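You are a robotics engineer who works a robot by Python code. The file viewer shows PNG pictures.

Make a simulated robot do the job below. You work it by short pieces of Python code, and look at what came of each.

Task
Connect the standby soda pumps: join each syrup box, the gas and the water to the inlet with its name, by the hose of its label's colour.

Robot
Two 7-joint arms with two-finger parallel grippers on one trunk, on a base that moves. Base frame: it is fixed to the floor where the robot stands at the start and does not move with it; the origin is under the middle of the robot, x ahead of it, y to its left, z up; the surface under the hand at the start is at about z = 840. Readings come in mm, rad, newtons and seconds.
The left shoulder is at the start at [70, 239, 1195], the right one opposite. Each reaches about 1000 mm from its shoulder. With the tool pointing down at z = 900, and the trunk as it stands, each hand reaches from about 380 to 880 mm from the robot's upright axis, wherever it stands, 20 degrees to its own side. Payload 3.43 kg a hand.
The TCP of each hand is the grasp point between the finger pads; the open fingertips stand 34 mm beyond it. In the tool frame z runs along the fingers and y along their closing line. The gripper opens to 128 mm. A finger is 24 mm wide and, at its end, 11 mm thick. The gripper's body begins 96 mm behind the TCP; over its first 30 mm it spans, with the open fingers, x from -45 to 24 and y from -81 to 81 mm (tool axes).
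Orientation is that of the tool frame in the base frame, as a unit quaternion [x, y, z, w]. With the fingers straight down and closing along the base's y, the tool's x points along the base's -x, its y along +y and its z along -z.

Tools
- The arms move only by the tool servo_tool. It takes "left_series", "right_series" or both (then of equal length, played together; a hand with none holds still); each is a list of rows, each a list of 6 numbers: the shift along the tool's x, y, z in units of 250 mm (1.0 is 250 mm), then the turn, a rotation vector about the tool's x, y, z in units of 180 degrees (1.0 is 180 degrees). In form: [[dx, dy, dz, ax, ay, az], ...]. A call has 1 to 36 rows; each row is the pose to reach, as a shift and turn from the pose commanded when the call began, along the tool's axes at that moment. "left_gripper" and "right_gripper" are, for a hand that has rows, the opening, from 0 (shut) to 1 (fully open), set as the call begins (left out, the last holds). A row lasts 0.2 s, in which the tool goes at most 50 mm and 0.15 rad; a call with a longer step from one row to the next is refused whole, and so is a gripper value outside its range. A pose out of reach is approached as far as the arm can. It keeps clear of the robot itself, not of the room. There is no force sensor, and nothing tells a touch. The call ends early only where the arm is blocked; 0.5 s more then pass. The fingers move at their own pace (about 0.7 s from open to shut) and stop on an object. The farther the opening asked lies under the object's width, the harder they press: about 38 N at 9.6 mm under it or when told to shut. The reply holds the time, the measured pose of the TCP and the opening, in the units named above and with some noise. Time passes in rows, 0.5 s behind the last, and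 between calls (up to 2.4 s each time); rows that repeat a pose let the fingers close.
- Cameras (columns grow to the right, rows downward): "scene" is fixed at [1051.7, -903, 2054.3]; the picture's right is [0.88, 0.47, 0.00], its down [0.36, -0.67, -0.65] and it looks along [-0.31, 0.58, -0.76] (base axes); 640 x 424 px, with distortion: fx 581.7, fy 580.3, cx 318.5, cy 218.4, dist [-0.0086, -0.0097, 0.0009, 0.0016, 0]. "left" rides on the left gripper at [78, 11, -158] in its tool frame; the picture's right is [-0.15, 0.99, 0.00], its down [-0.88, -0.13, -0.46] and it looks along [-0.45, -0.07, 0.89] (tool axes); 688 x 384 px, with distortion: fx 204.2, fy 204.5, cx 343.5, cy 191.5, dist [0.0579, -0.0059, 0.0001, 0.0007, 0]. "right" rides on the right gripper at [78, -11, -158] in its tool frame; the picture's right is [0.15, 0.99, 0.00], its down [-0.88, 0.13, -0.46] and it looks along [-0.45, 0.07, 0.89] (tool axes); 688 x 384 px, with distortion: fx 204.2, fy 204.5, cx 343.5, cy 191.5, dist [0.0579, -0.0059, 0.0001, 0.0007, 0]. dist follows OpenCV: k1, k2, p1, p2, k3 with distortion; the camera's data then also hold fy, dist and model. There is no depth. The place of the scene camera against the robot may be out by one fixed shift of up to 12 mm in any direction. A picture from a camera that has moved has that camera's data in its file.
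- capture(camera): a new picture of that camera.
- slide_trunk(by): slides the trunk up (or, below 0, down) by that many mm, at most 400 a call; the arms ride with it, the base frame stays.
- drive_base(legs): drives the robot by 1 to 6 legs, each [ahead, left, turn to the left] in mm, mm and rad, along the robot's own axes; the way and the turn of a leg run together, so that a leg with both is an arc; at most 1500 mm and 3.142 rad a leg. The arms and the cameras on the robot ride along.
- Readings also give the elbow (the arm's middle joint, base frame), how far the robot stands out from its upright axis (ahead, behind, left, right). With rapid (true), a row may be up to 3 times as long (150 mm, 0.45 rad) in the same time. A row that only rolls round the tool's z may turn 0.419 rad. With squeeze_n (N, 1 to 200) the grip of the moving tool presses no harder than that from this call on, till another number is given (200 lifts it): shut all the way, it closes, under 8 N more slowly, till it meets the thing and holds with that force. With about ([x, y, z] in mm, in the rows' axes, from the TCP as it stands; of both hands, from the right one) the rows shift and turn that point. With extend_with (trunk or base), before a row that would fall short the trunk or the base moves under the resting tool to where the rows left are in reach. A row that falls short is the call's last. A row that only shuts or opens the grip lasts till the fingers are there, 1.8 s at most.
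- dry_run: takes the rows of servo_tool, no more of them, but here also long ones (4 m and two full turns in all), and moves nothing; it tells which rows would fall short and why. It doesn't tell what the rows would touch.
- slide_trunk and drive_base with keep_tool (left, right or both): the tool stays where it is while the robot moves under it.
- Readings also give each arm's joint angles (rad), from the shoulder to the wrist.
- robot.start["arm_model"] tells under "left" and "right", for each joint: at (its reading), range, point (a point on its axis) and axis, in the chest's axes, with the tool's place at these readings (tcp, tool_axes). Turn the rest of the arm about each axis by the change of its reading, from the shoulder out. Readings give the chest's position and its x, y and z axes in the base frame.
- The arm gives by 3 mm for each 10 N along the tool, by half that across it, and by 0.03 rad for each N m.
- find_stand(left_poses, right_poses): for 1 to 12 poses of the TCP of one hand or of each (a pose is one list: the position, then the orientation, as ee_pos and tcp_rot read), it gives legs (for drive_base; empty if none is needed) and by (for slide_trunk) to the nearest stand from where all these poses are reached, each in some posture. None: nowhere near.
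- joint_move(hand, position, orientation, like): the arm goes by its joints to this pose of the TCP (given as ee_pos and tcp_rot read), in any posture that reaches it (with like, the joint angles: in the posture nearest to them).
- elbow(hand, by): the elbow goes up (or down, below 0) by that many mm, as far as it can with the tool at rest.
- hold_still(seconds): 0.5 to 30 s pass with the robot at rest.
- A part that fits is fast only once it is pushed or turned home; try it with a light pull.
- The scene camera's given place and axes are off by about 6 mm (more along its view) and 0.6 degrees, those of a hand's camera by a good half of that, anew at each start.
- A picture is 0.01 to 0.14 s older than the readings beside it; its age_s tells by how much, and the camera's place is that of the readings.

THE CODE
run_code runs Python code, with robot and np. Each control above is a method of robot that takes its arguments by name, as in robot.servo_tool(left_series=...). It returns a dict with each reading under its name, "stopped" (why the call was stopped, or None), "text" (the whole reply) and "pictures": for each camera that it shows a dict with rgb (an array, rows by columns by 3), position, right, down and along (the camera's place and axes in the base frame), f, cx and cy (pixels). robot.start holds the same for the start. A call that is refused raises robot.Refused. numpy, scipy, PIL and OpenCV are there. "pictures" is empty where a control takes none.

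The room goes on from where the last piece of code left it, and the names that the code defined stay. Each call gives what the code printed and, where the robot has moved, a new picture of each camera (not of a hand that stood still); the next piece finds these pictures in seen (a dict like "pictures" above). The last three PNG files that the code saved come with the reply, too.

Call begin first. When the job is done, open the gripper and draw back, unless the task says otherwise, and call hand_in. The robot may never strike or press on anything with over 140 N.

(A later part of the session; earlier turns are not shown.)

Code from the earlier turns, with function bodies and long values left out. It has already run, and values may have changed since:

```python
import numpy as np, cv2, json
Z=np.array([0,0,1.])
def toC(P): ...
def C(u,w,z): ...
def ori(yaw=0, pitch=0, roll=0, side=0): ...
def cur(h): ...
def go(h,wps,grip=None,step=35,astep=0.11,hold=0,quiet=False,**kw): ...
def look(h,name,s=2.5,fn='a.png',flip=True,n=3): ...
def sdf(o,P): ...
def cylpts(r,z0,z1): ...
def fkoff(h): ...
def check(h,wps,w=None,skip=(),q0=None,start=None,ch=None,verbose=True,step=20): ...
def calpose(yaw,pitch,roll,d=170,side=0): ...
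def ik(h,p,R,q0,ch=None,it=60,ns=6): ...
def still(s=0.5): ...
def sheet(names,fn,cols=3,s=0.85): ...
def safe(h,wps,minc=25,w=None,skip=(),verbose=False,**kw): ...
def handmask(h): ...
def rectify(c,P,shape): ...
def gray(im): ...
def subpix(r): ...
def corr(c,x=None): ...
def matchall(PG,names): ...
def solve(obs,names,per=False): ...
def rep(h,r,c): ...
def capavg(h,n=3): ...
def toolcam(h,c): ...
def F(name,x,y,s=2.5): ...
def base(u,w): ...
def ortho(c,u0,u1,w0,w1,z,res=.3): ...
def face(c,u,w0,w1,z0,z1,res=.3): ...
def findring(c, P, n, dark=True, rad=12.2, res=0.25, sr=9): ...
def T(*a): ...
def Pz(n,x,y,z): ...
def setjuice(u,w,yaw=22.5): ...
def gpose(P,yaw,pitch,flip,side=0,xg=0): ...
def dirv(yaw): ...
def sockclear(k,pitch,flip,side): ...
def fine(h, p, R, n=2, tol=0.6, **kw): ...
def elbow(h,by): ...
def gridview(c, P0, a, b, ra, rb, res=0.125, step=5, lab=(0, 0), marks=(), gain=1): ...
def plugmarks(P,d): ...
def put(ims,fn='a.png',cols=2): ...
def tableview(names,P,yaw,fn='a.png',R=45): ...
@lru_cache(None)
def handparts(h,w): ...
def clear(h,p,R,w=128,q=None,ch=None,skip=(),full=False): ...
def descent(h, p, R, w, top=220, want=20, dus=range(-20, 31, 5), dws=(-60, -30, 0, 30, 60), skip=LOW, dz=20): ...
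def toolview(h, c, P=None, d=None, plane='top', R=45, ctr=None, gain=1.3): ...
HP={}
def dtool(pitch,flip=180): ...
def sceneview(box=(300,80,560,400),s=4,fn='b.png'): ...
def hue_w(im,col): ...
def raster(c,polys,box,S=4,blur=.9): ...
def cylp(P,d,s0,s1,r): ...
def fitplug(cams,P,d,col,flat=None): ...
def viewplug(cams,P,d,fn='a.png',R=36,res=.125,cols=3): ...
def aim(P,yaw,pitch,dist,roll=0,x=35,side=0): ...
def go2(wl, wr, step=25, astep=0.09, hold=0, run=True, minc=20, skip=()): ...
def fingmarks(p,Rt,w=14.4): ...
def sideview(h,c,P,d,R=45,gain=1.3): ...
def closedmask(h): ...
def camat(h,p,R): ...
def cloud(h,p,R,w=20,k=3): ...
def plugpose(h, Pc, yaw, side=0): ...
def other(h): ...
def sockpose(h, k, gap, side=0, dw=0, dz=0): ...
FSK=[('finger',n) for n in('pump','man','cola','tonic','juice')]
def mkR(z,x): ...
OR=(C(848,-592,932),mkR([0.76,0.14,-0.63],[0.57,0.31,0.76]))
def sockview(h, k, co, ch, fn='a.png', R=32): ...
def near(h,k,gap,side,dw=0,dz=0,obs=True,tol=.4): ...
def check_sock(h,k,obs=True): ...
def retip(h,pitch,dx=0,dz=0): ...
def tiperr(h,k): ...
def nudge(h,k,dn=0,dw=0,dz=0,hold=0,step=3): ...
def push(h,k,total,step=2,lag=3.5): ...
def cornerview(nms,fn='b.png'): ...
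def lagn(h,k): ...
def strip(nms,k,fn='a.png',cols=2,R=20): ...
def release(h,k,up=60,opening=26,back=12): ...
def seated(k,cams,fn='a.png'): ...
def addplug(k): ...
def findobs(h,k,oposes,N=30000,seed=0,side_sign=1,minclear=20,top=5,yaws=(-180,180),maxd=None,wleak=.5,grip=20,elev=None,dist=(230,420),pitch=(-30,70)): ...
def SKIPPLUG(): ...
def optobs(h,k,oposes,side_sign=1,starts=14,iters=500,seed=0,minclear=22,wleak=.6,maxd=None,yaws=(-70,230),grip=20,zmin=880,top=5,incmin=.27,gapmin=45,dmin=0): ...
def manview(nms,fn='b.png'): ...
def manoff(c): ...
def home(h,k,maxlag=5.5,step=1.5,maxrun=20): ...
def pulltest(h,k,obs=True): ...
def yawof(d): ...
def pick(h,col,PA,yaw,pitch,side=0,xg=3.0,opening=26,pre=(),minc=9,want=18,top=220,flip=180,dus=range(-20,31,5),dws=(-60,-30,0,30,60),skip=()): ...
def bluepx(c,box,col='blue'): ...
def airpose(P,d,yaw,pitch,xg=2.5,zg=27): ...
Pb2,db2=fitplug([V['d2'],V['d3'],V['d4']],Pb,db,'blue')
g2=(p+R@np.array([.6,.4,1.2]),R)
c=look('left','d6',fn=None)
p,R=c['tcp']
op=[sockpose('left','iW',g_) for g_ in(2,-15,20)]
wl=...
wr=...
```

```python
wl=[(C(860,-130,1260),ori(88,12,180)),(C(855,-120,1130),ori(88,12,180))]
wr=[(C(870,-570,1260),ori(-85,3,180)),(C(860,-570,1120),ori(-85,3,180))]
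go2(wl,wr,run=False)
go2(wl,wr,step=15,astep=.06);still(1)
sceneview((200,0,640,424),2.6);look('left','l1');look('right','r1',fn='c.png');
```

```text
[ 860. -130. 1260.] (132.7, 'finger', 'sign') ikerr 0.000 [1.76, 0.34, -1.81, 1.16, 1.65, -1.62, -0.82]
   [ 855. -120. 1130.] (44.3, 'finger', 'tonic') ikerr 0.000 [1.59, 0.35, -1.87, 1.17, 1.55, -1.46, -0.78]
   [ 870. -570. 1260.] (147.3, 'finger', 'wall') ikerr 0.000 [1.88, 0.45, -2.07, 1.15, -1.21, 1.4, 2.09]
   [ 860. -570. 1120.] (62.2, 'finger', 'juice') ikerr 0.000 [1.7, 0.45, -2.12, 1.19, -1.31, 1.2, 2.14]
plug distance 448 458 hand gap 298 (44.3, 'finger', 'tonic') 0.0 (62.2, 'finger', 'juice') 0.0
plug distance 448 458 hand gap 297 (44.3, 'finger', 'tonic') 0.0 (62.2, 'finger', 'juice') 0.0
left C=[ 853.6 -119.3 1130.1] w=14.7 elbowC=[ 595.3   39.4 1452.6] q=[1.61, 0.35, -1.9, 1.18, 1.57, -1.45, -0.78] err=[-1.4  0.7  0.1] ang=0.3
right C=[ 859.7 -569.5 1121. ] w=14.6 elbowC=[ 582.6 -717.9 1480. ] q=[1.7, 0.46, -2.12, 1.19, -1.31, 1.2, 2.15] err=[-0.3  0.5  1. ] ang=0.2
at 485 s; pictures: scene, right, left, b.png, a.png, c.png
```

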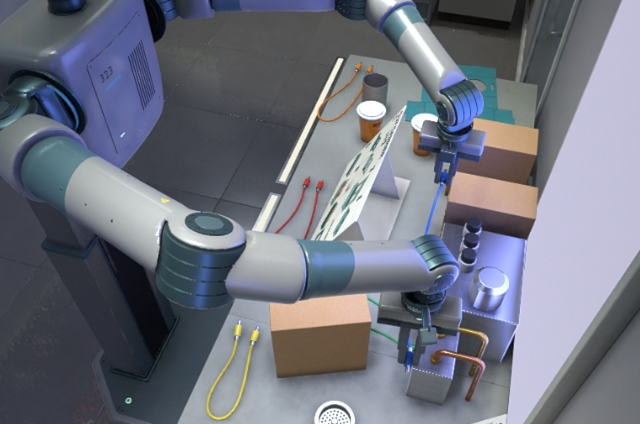

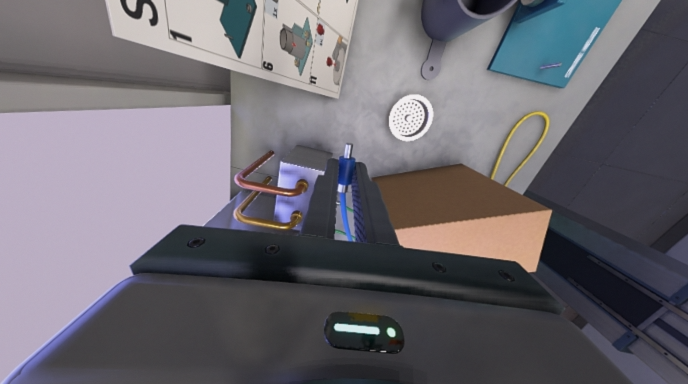

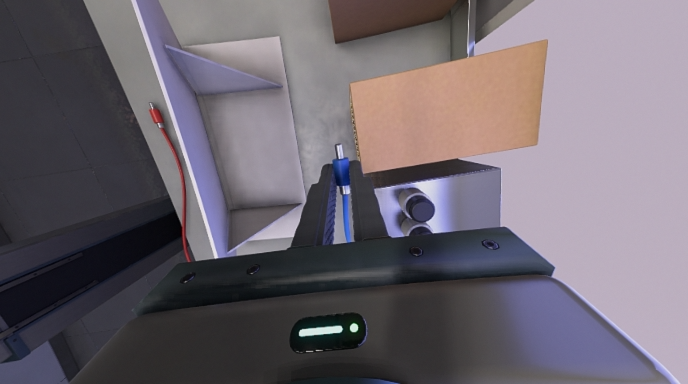

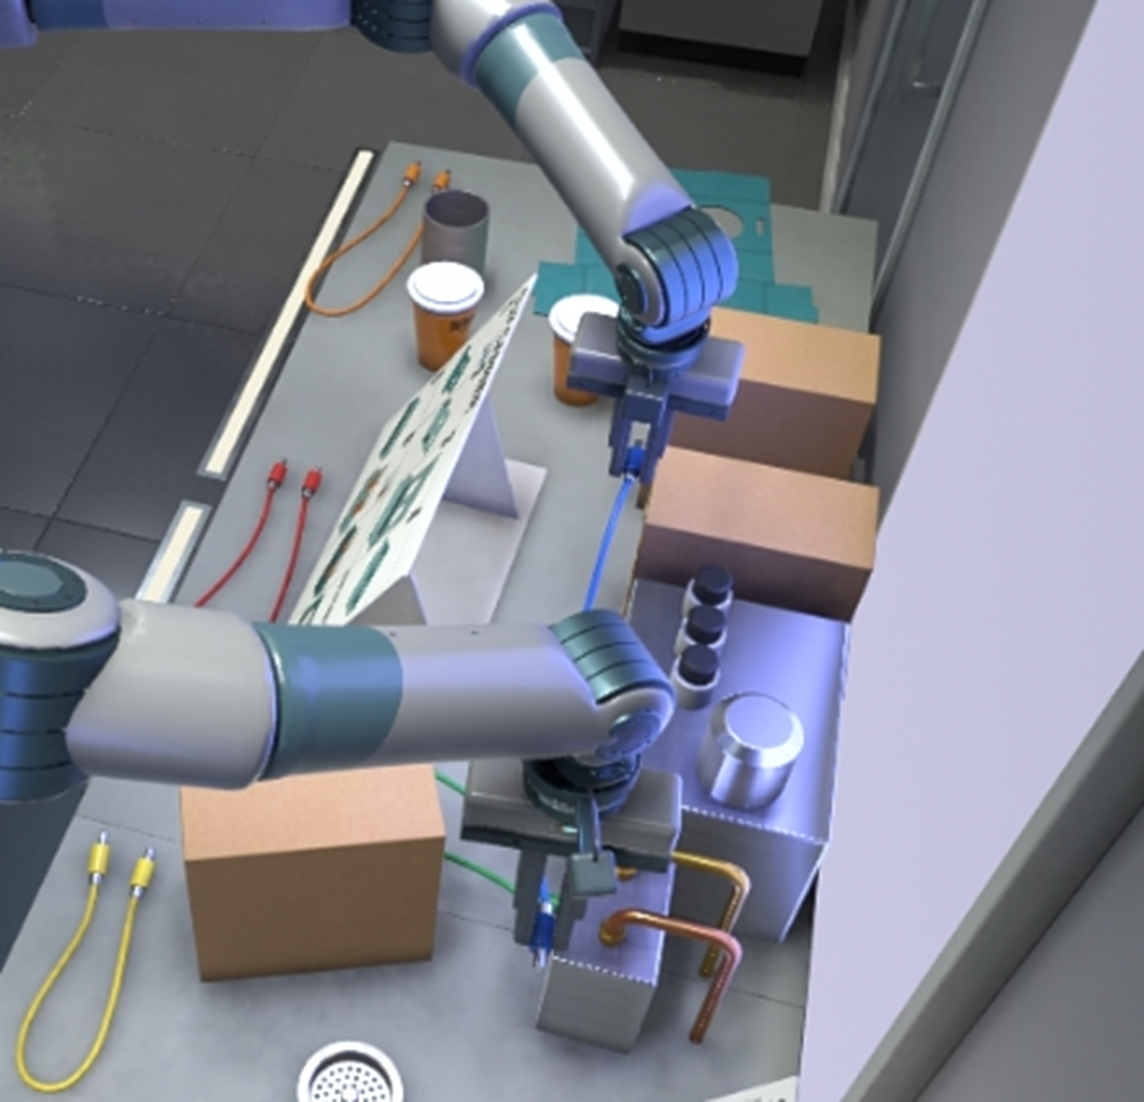

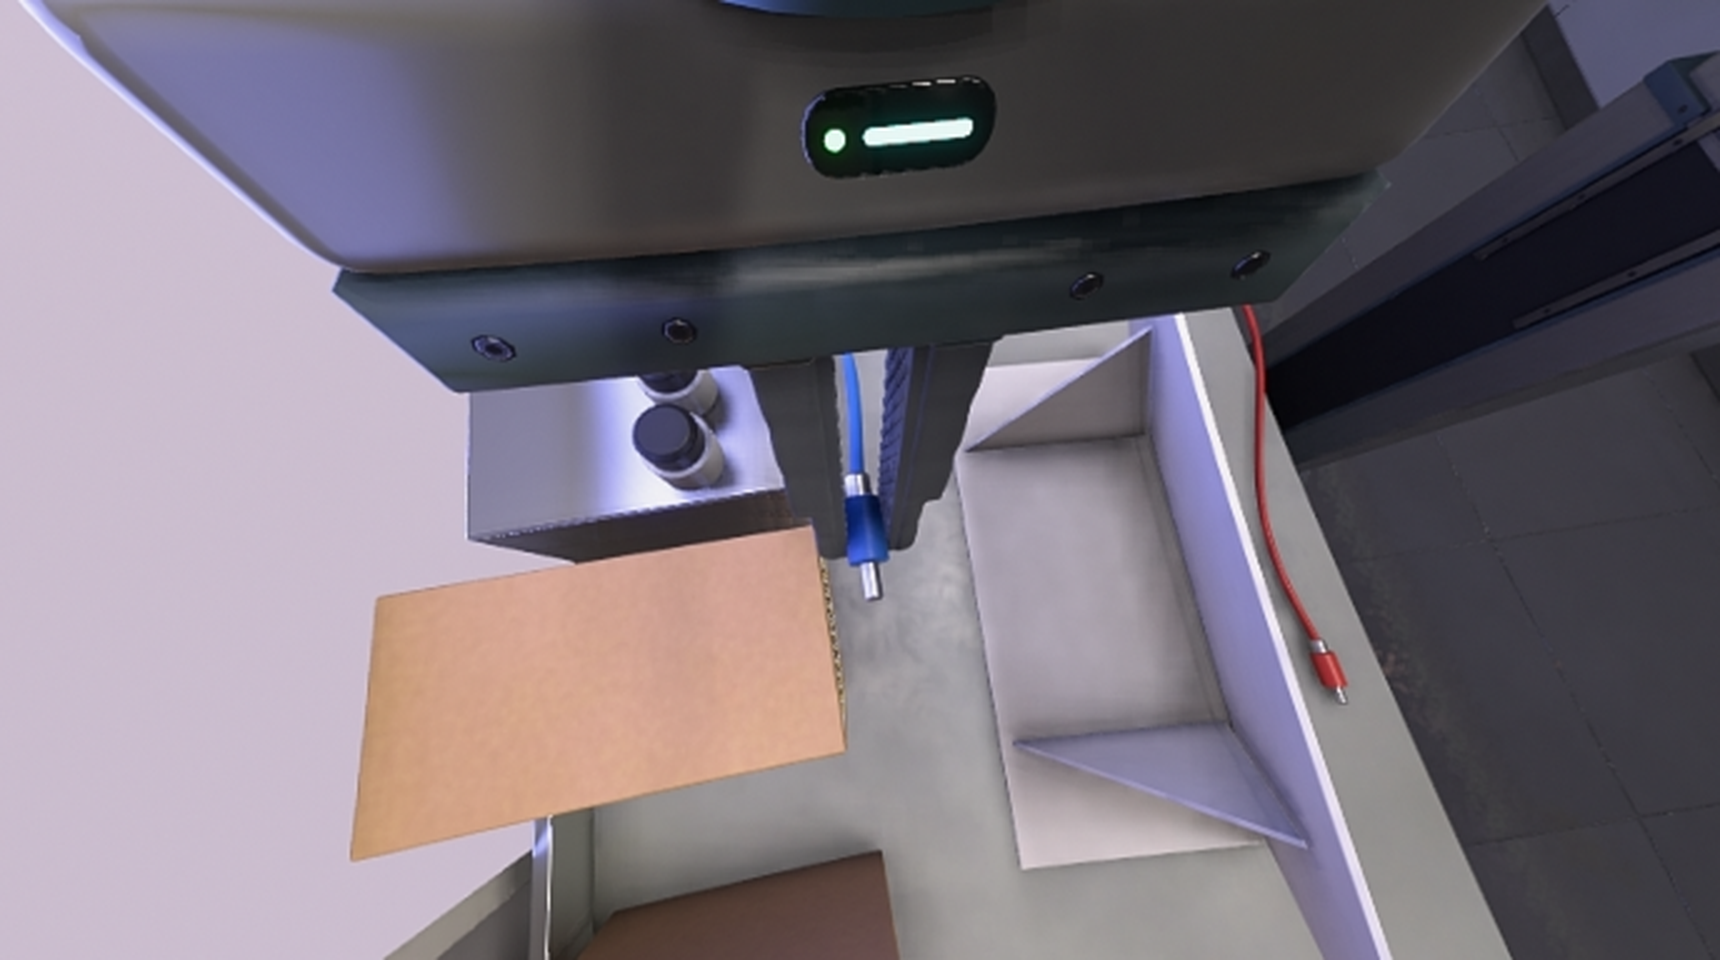

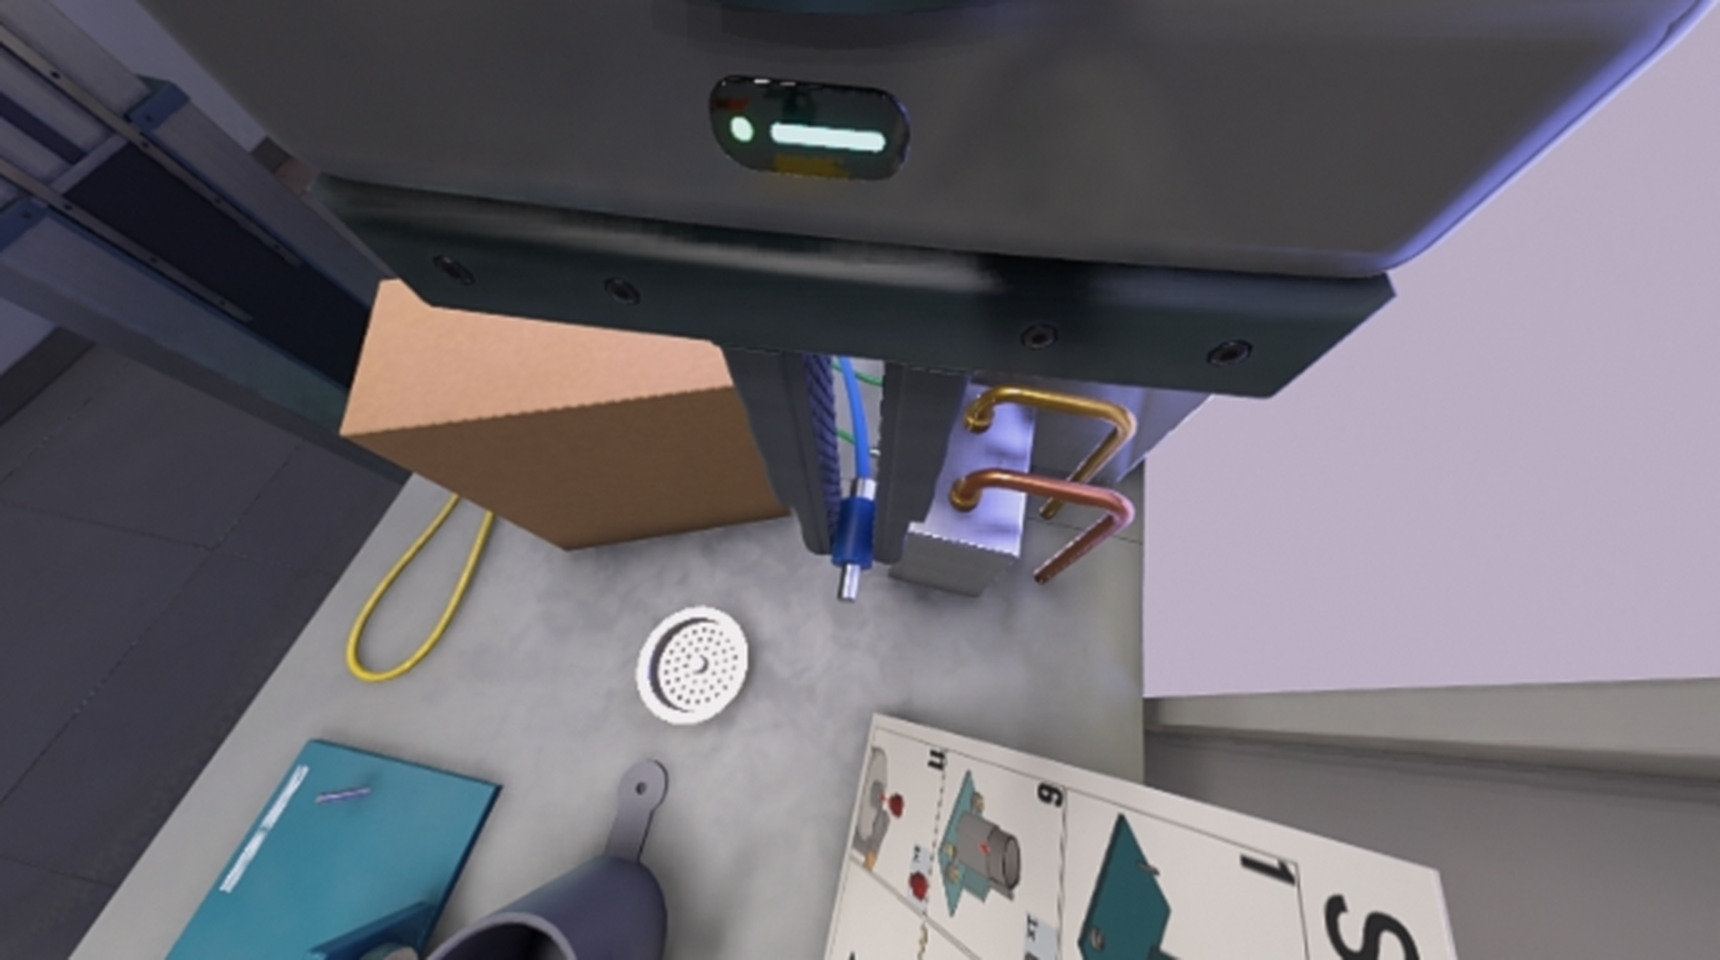

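```python
s20=sockpose('left','iW',18)
wl=[(C(832,-190,1075),ori(65,12,180)),(C(820,-275,1030),ori(25,12,180)),(s20[0]+75*Z,s20[1]),(s20[0]+35*Z,s20[1]),s20]
wr=[(C(850,-590,1060),ori(-65,5,180)),(C(842,-600,1010),ori(-35,20,180)),(C(842,-600,980),ori(-5,35,180)),(OR[0]+C(-4,-4,20),OR[1]),OR]
go2(wl,wr,run=False,skip=FSK+SKIPPLUG())
go2(wl[:3],wr[:3],step=15,astep=.06,skip=FSK+SKIPPLUG());still(1)
sceneview((200,0,640,424),2.6);look('left','l1');look('right','r1',fn='c.png');
```

```text
[ 832. -190. 1075.] (58.5, 'finger', 'heads') ikerr 0.000 [1.54, 0.28, -1.92, 1.27, 1.47, -1.33, -0.97]
   [ 820. -275. 1030.] (55.4, 'body', 'sign') ikerr 0.000 [1.48, 0.18, -1.96, 1.3, 1.37, -1.17, -1.49]
   [ 819.5 -317.2  990.6] (50.3, 'body', 'juice') ikerr 0.000 [1.42, 0.12, -1.97, 1.22, 1.35, -1.04, -1.92]
   [ 819.5 -317.2  950.6] (38.1, 'body', 'juice') ikerr 0.000 [1.36, 0.09, -1.99, 1.14, 1.33, -1.0, -1.94]
   [ 819.5 -317.2  915.6] (31.7, 'body', 'juice') ikerr 0.000 [1.3, 0.07, -2.0, 1.06, 1.32, -0.96, -1.97]
   [ 850. -590. 1060.] (66.8, 'finger', 'sign2') ikerr 0.000 [1.62, 0.48, -2.14, 1.22, -1.41, 1.1, 1.84]
   [ 842. -600. 1010.] (59.5, 'body', 'juice') ikerr 0.000 [1.61, 0.5, -2.27, 1.43, -1.86, 0.92, 1.77]
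   [ 842. -600.  980.] (30.7, 'body', 'juice') ikerr 0.000 [1.5, 0.63, -2.26, 1.6, -2.53, 0.76, 1.74]
   [ 844. -596.  952.] (25.4, 'body', 'juice') ikerr 0.000 [0.46, 0.64, -0.75, 1.58, -2.84, 0.75, 0.42]
   [ 848. -592.  932.] (32.4, 'body', 'juice') ikerr 0.000 [0.42, 0.57, -0.66, 1.52, -2.84, 0.73, 0.31]
plug distance 276 448 hand gap 146 (31.7, 'body', 'juice') 0.0 (25.4, 'body', 'juice') 0.0
plug distance 286 451 hand gap 145 (50.3, 'body', 'juice') 0.0 (30.7, 'body', 'juice') 0.0
left C=[ 818.2 -316.2  991.2] w=14.7 elbowC=[ 605.3  -55.3 1372.4] q=[1.42, 0.12, -1.97, 1.23, 1.35, -1.05, -1.92] err=[-1.3  1.1  0.6] ang=0.6
right C=[ 842.9 -602.   980.1] w=14.6 elbowC=[ 537.3 -796.8 1386.2] q=[1.45, 0.66, -2.16, 1.6, -2.52, 0.8, 1.66] err=[ 0.9 -2.   0.1] ang=0.1
at 493 s; pictures: scene, right, left, b.png, a.png, c.png
```

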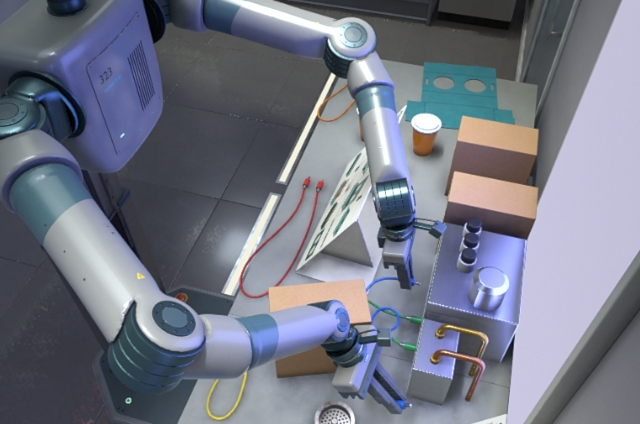

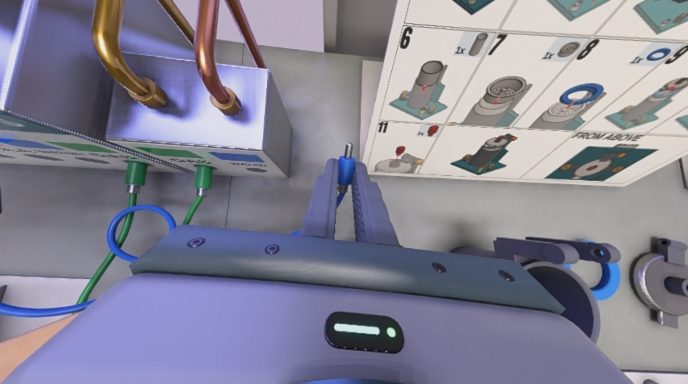

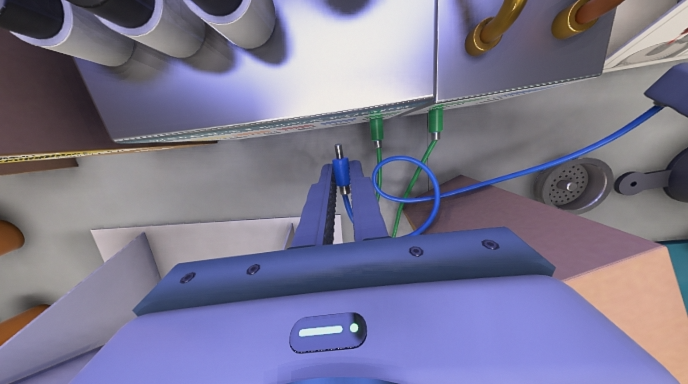

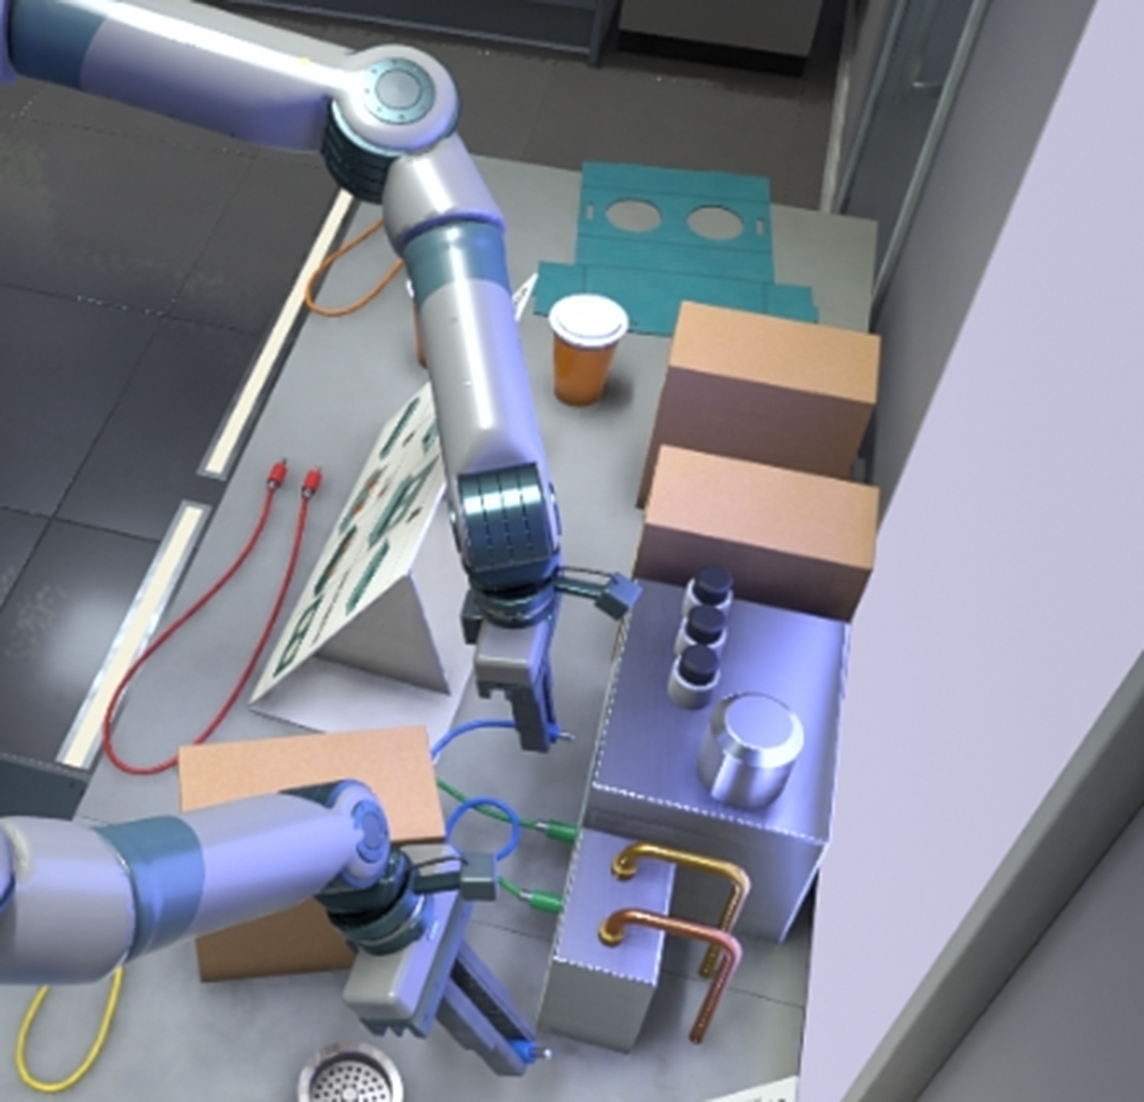

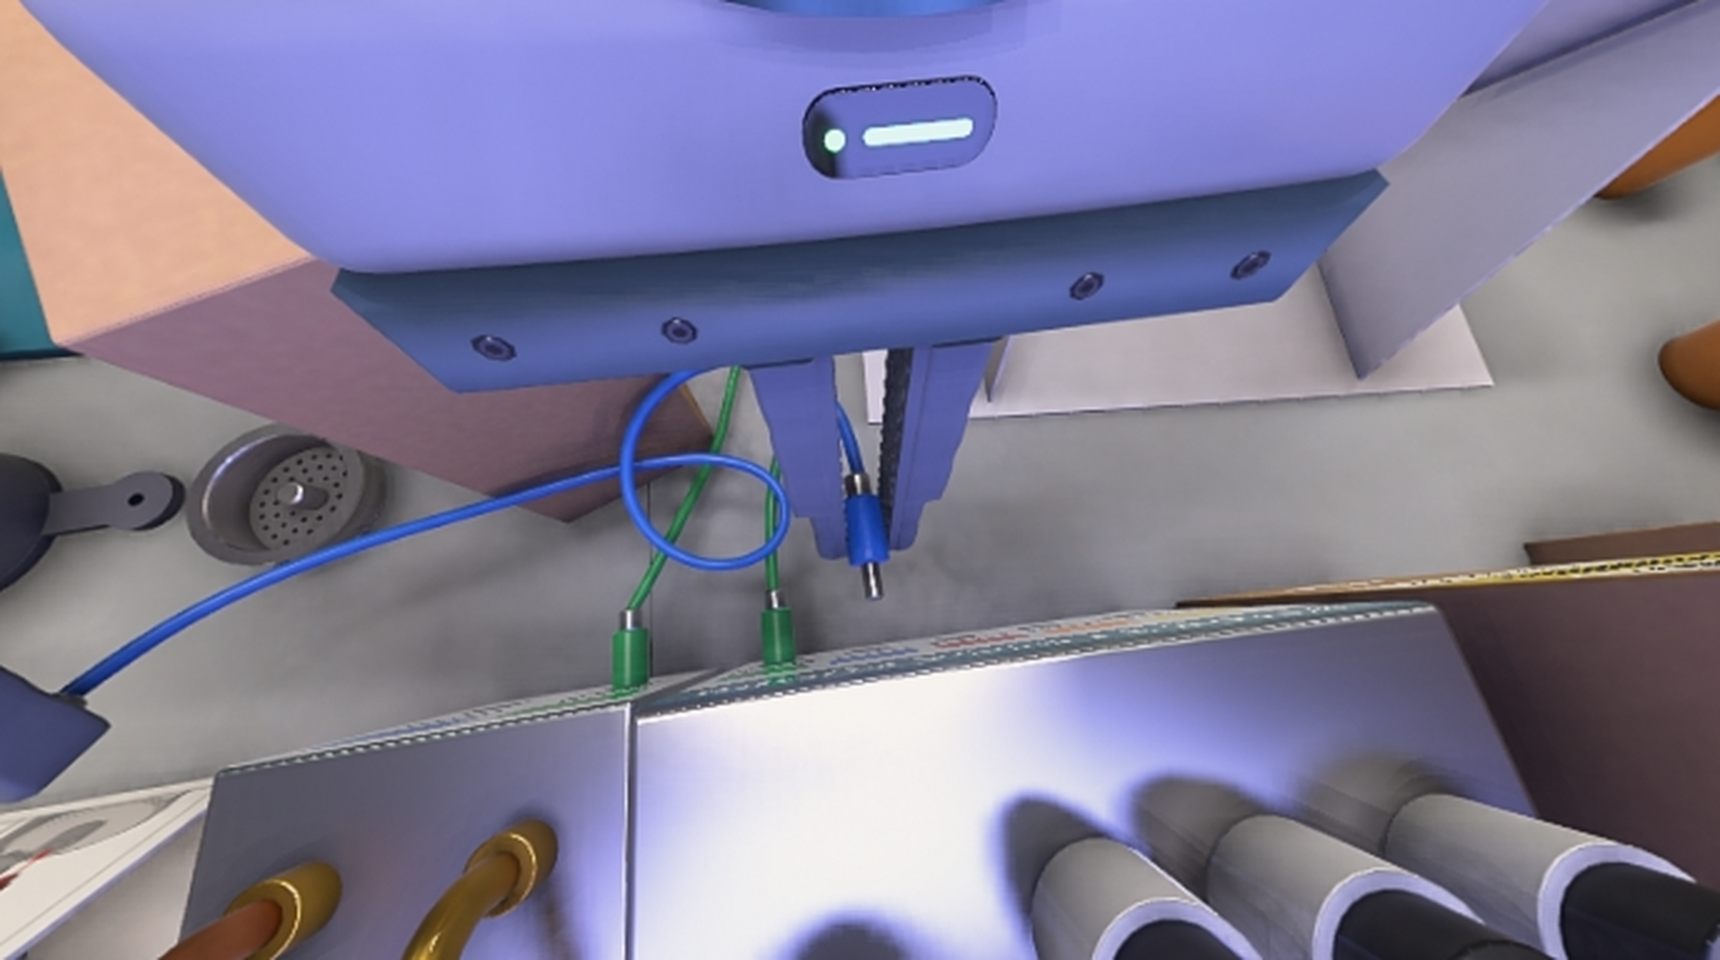

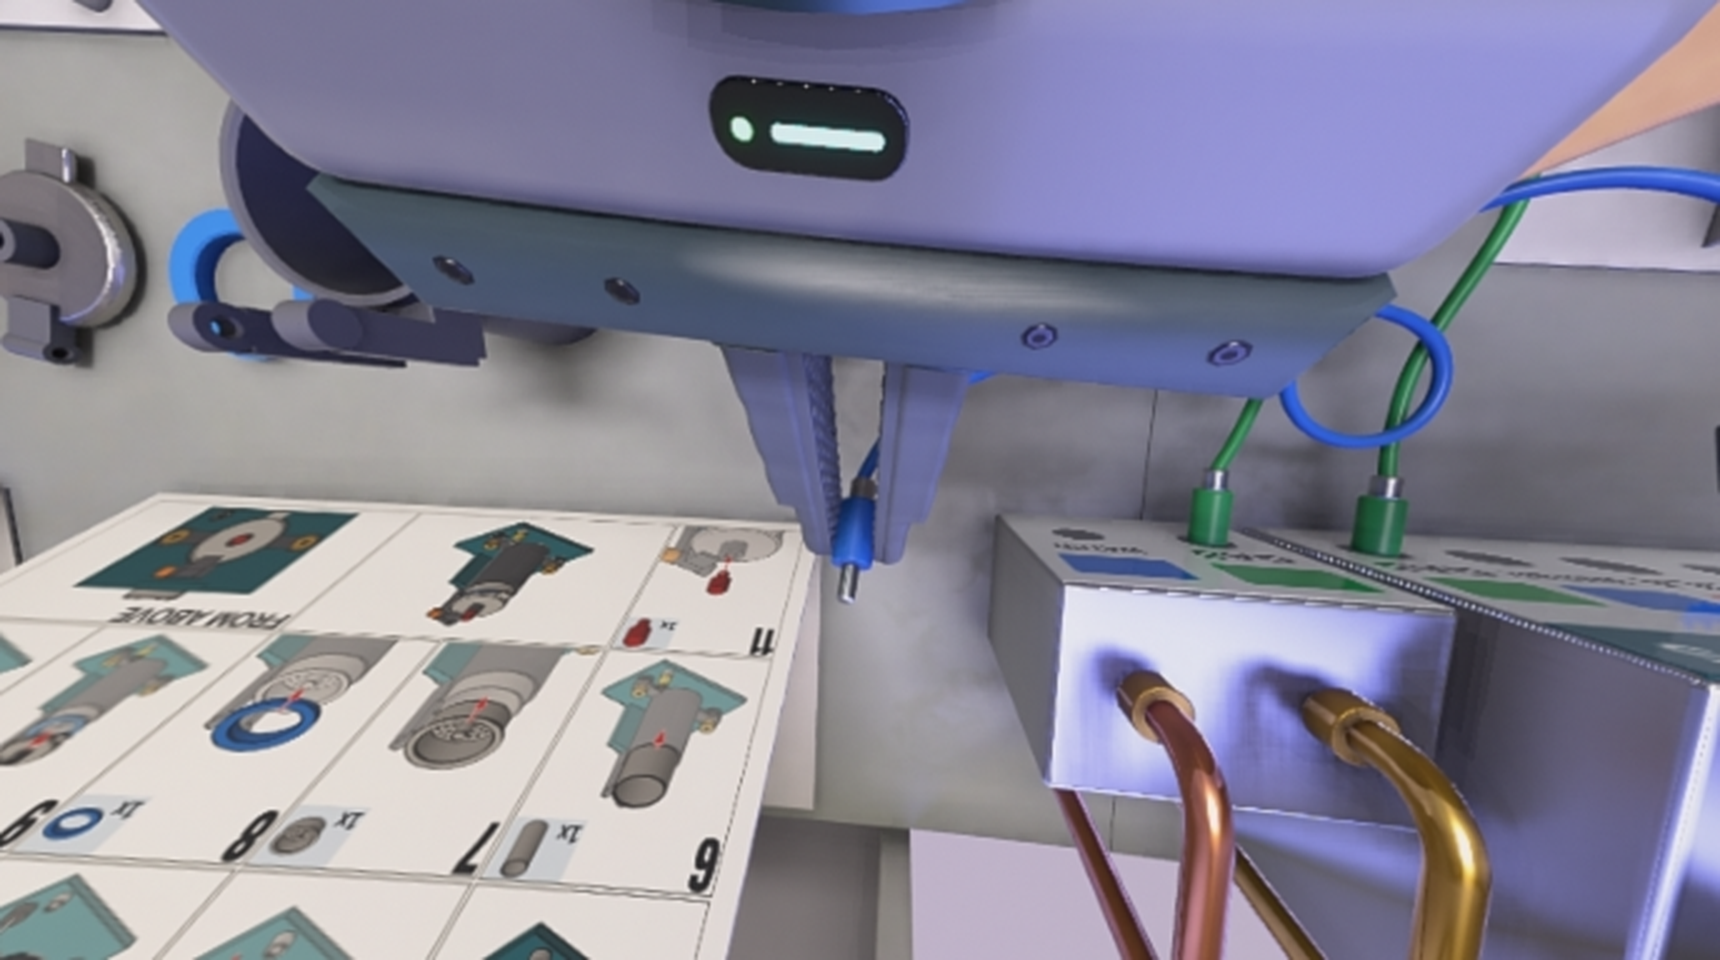

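```python
go2(wl[3:],wr[3:],step=10,astep=.05,skip=FSK+SKIPPLUG());fine('left',*s20);still(1)
check_sock('left','iW');print(tiperr('left','iW'));look('right','r1',fn='c.png');
```

```text
plug distance 276 285 hand gap 148 (31.7, 'body', 'juice') 0.0 (25.4, 'body', 'juice') 0.0
left C=[ 817.4 -315.7  915.5] w=14.7 elbowC=[ 591.9  -74.2 1316.4] q=[1.3, 0.07, -1.99, 1.06, 1.31, -0.97, -1.97] err=[-2.   1.6 -0.1] ang=0.6
right C=[ 849.5 -592.7  931.6] w=14.6 elbowC=[ 374.4 -790.6 1138.4] q=[0.48, 0.63, -0.8, 1.51, -2.87, 0.7, 0.45] err=[ 1.5 -0.7 -0.4] ang=0.3
by readings: gap 19.0 dw -0.9 dz 1.0  yaw -0.1 pitch 0.2
ring seen off by [-0.  -0.4 -0.2] 0.96
left C=[ 818.3 -317.8  915.7] w=14.7 elbowC=[ 591.9  -74.2 1316.4] q=[1.29, 0.07, -1.99, 1.06, 1.3, -0.96, -1.97] err=[-1.1 -0.6  0.1] ang=0.2
[19.  -0.6  0.2]
at 499 s; pictures: scene, right, left, a.png, c.png
```

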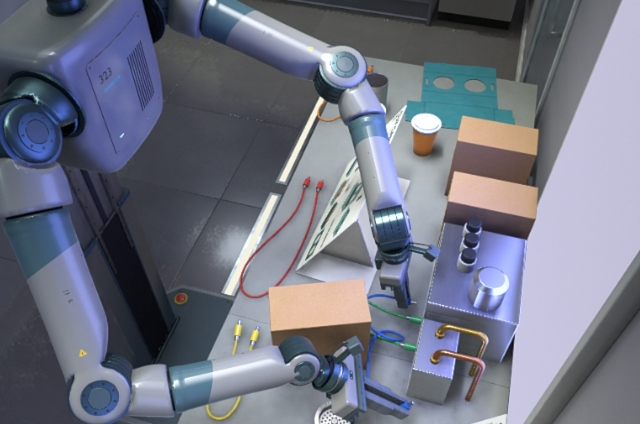

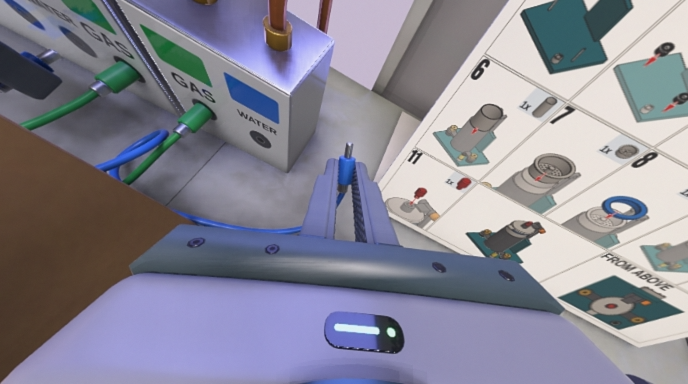

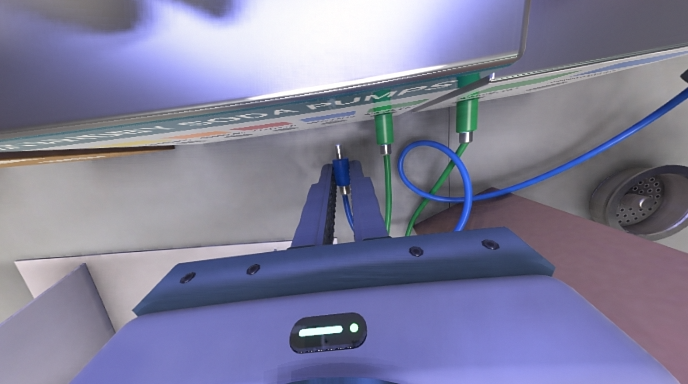

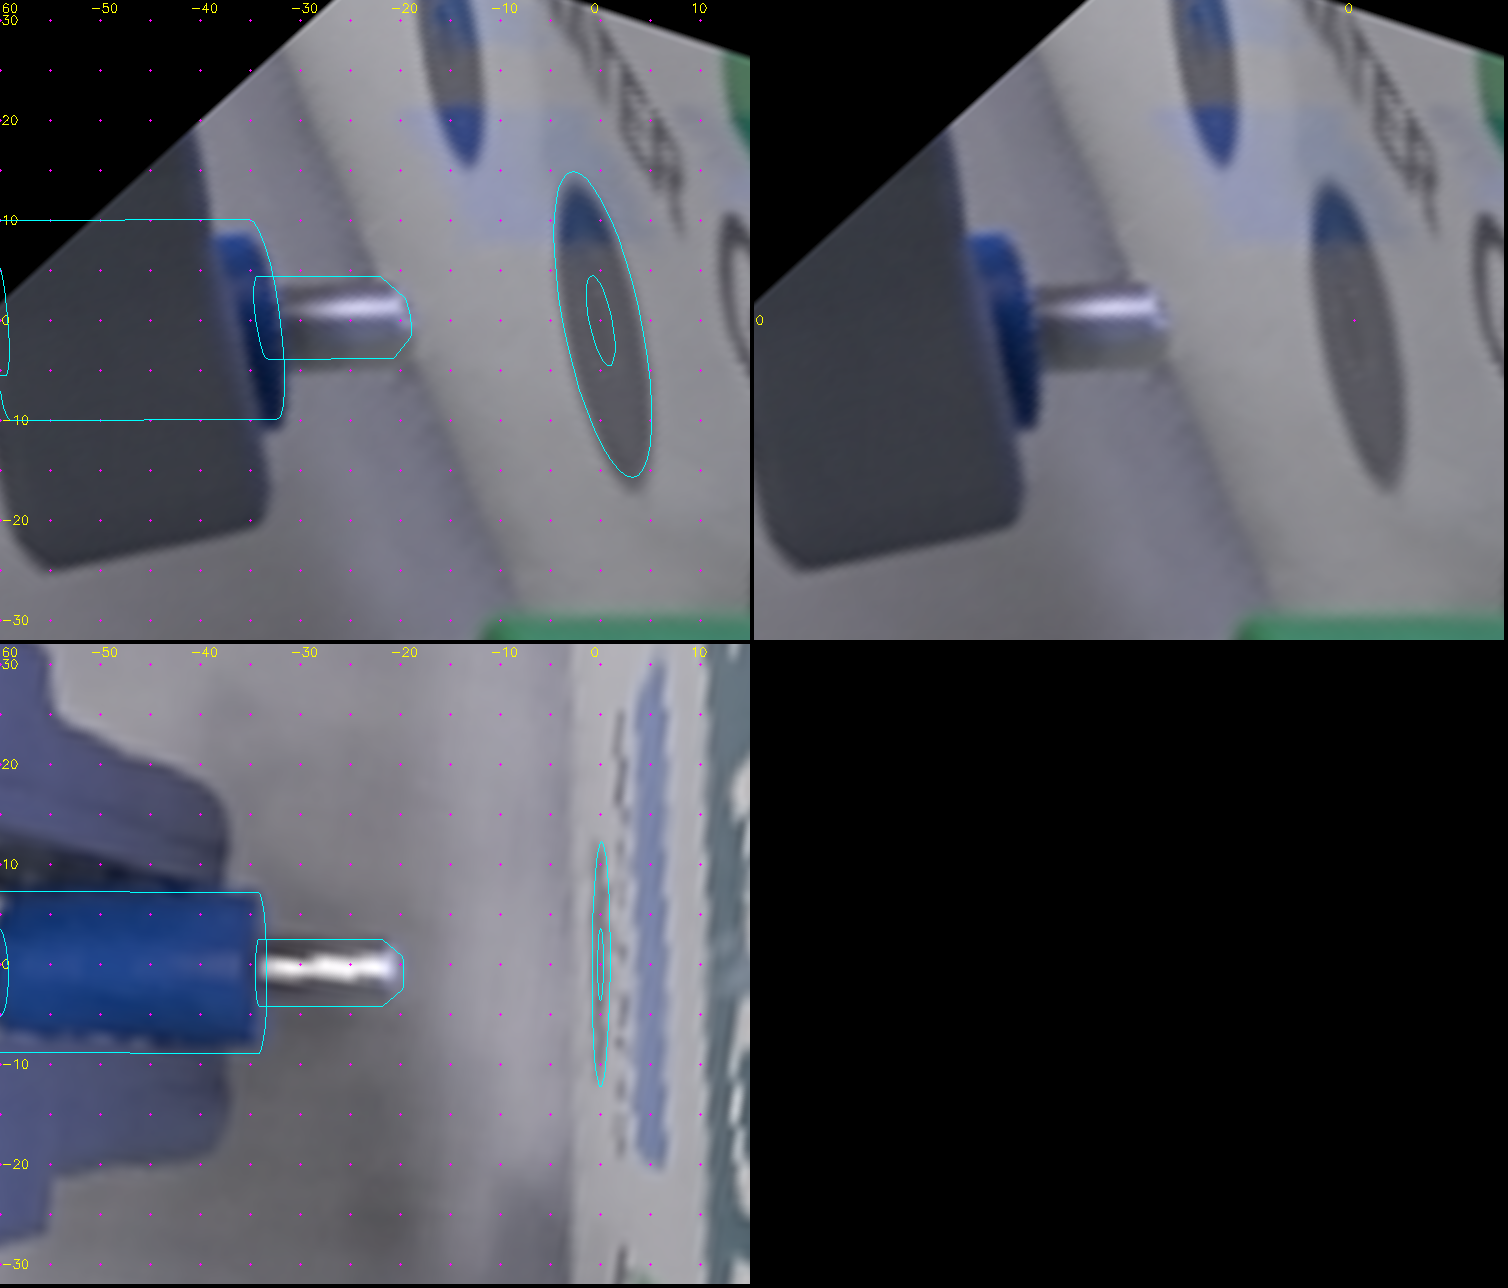

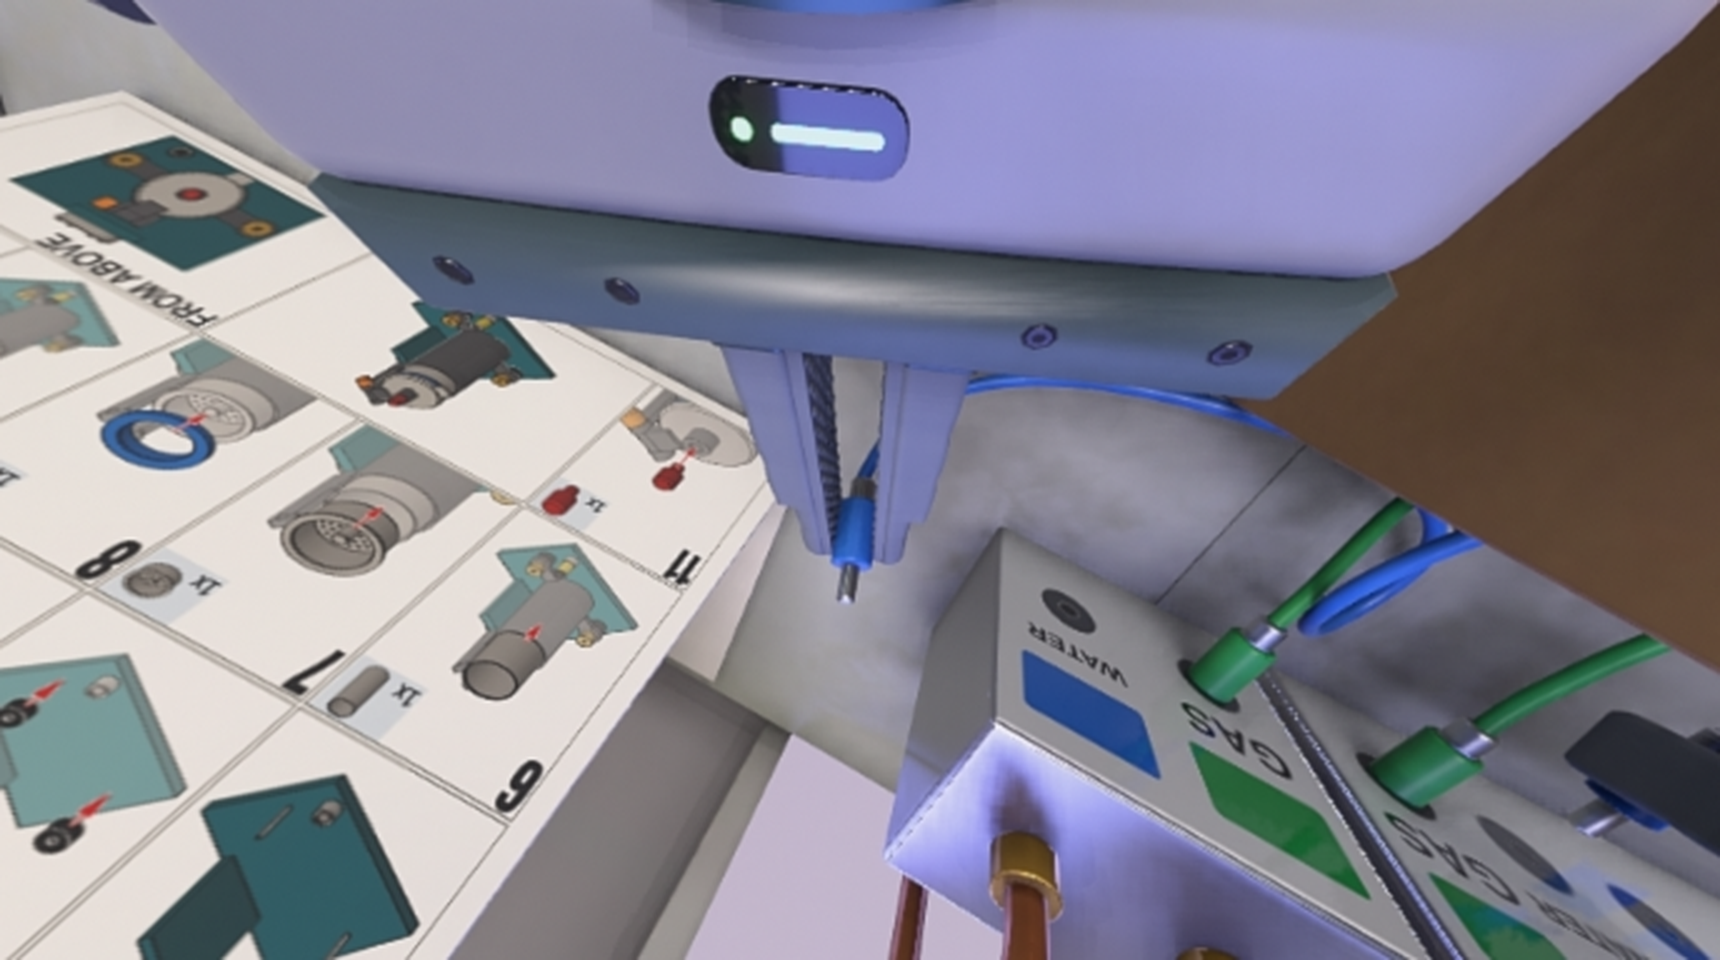

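```python
near('left','iW',3,0,dw=0,dz=-.6);print(tiperr('left','iW'))
cornerview(['ch'])
```

```text
by readings: gap 2.3 dw 0.8 dz 0.1  yaw -0.1 pitch -0.1
ring seen off by [-0.  -0.6  0.2] 0.89
left C=[ 836.  -316.1  914.7] w=14.7 elbowC=[ 590.9  -86.9 1310.5] q=[1.28, 0.04, -1.96, 0.96, 1.33, -0.96, -2.06] err=[ 1.5  1.3 -0.3] ang=0.1
[ 1.5  1.3 -1. ]
ch tip dw by pose 45.88
at 504 s; pictures: scene, left, a.png, b.png
```

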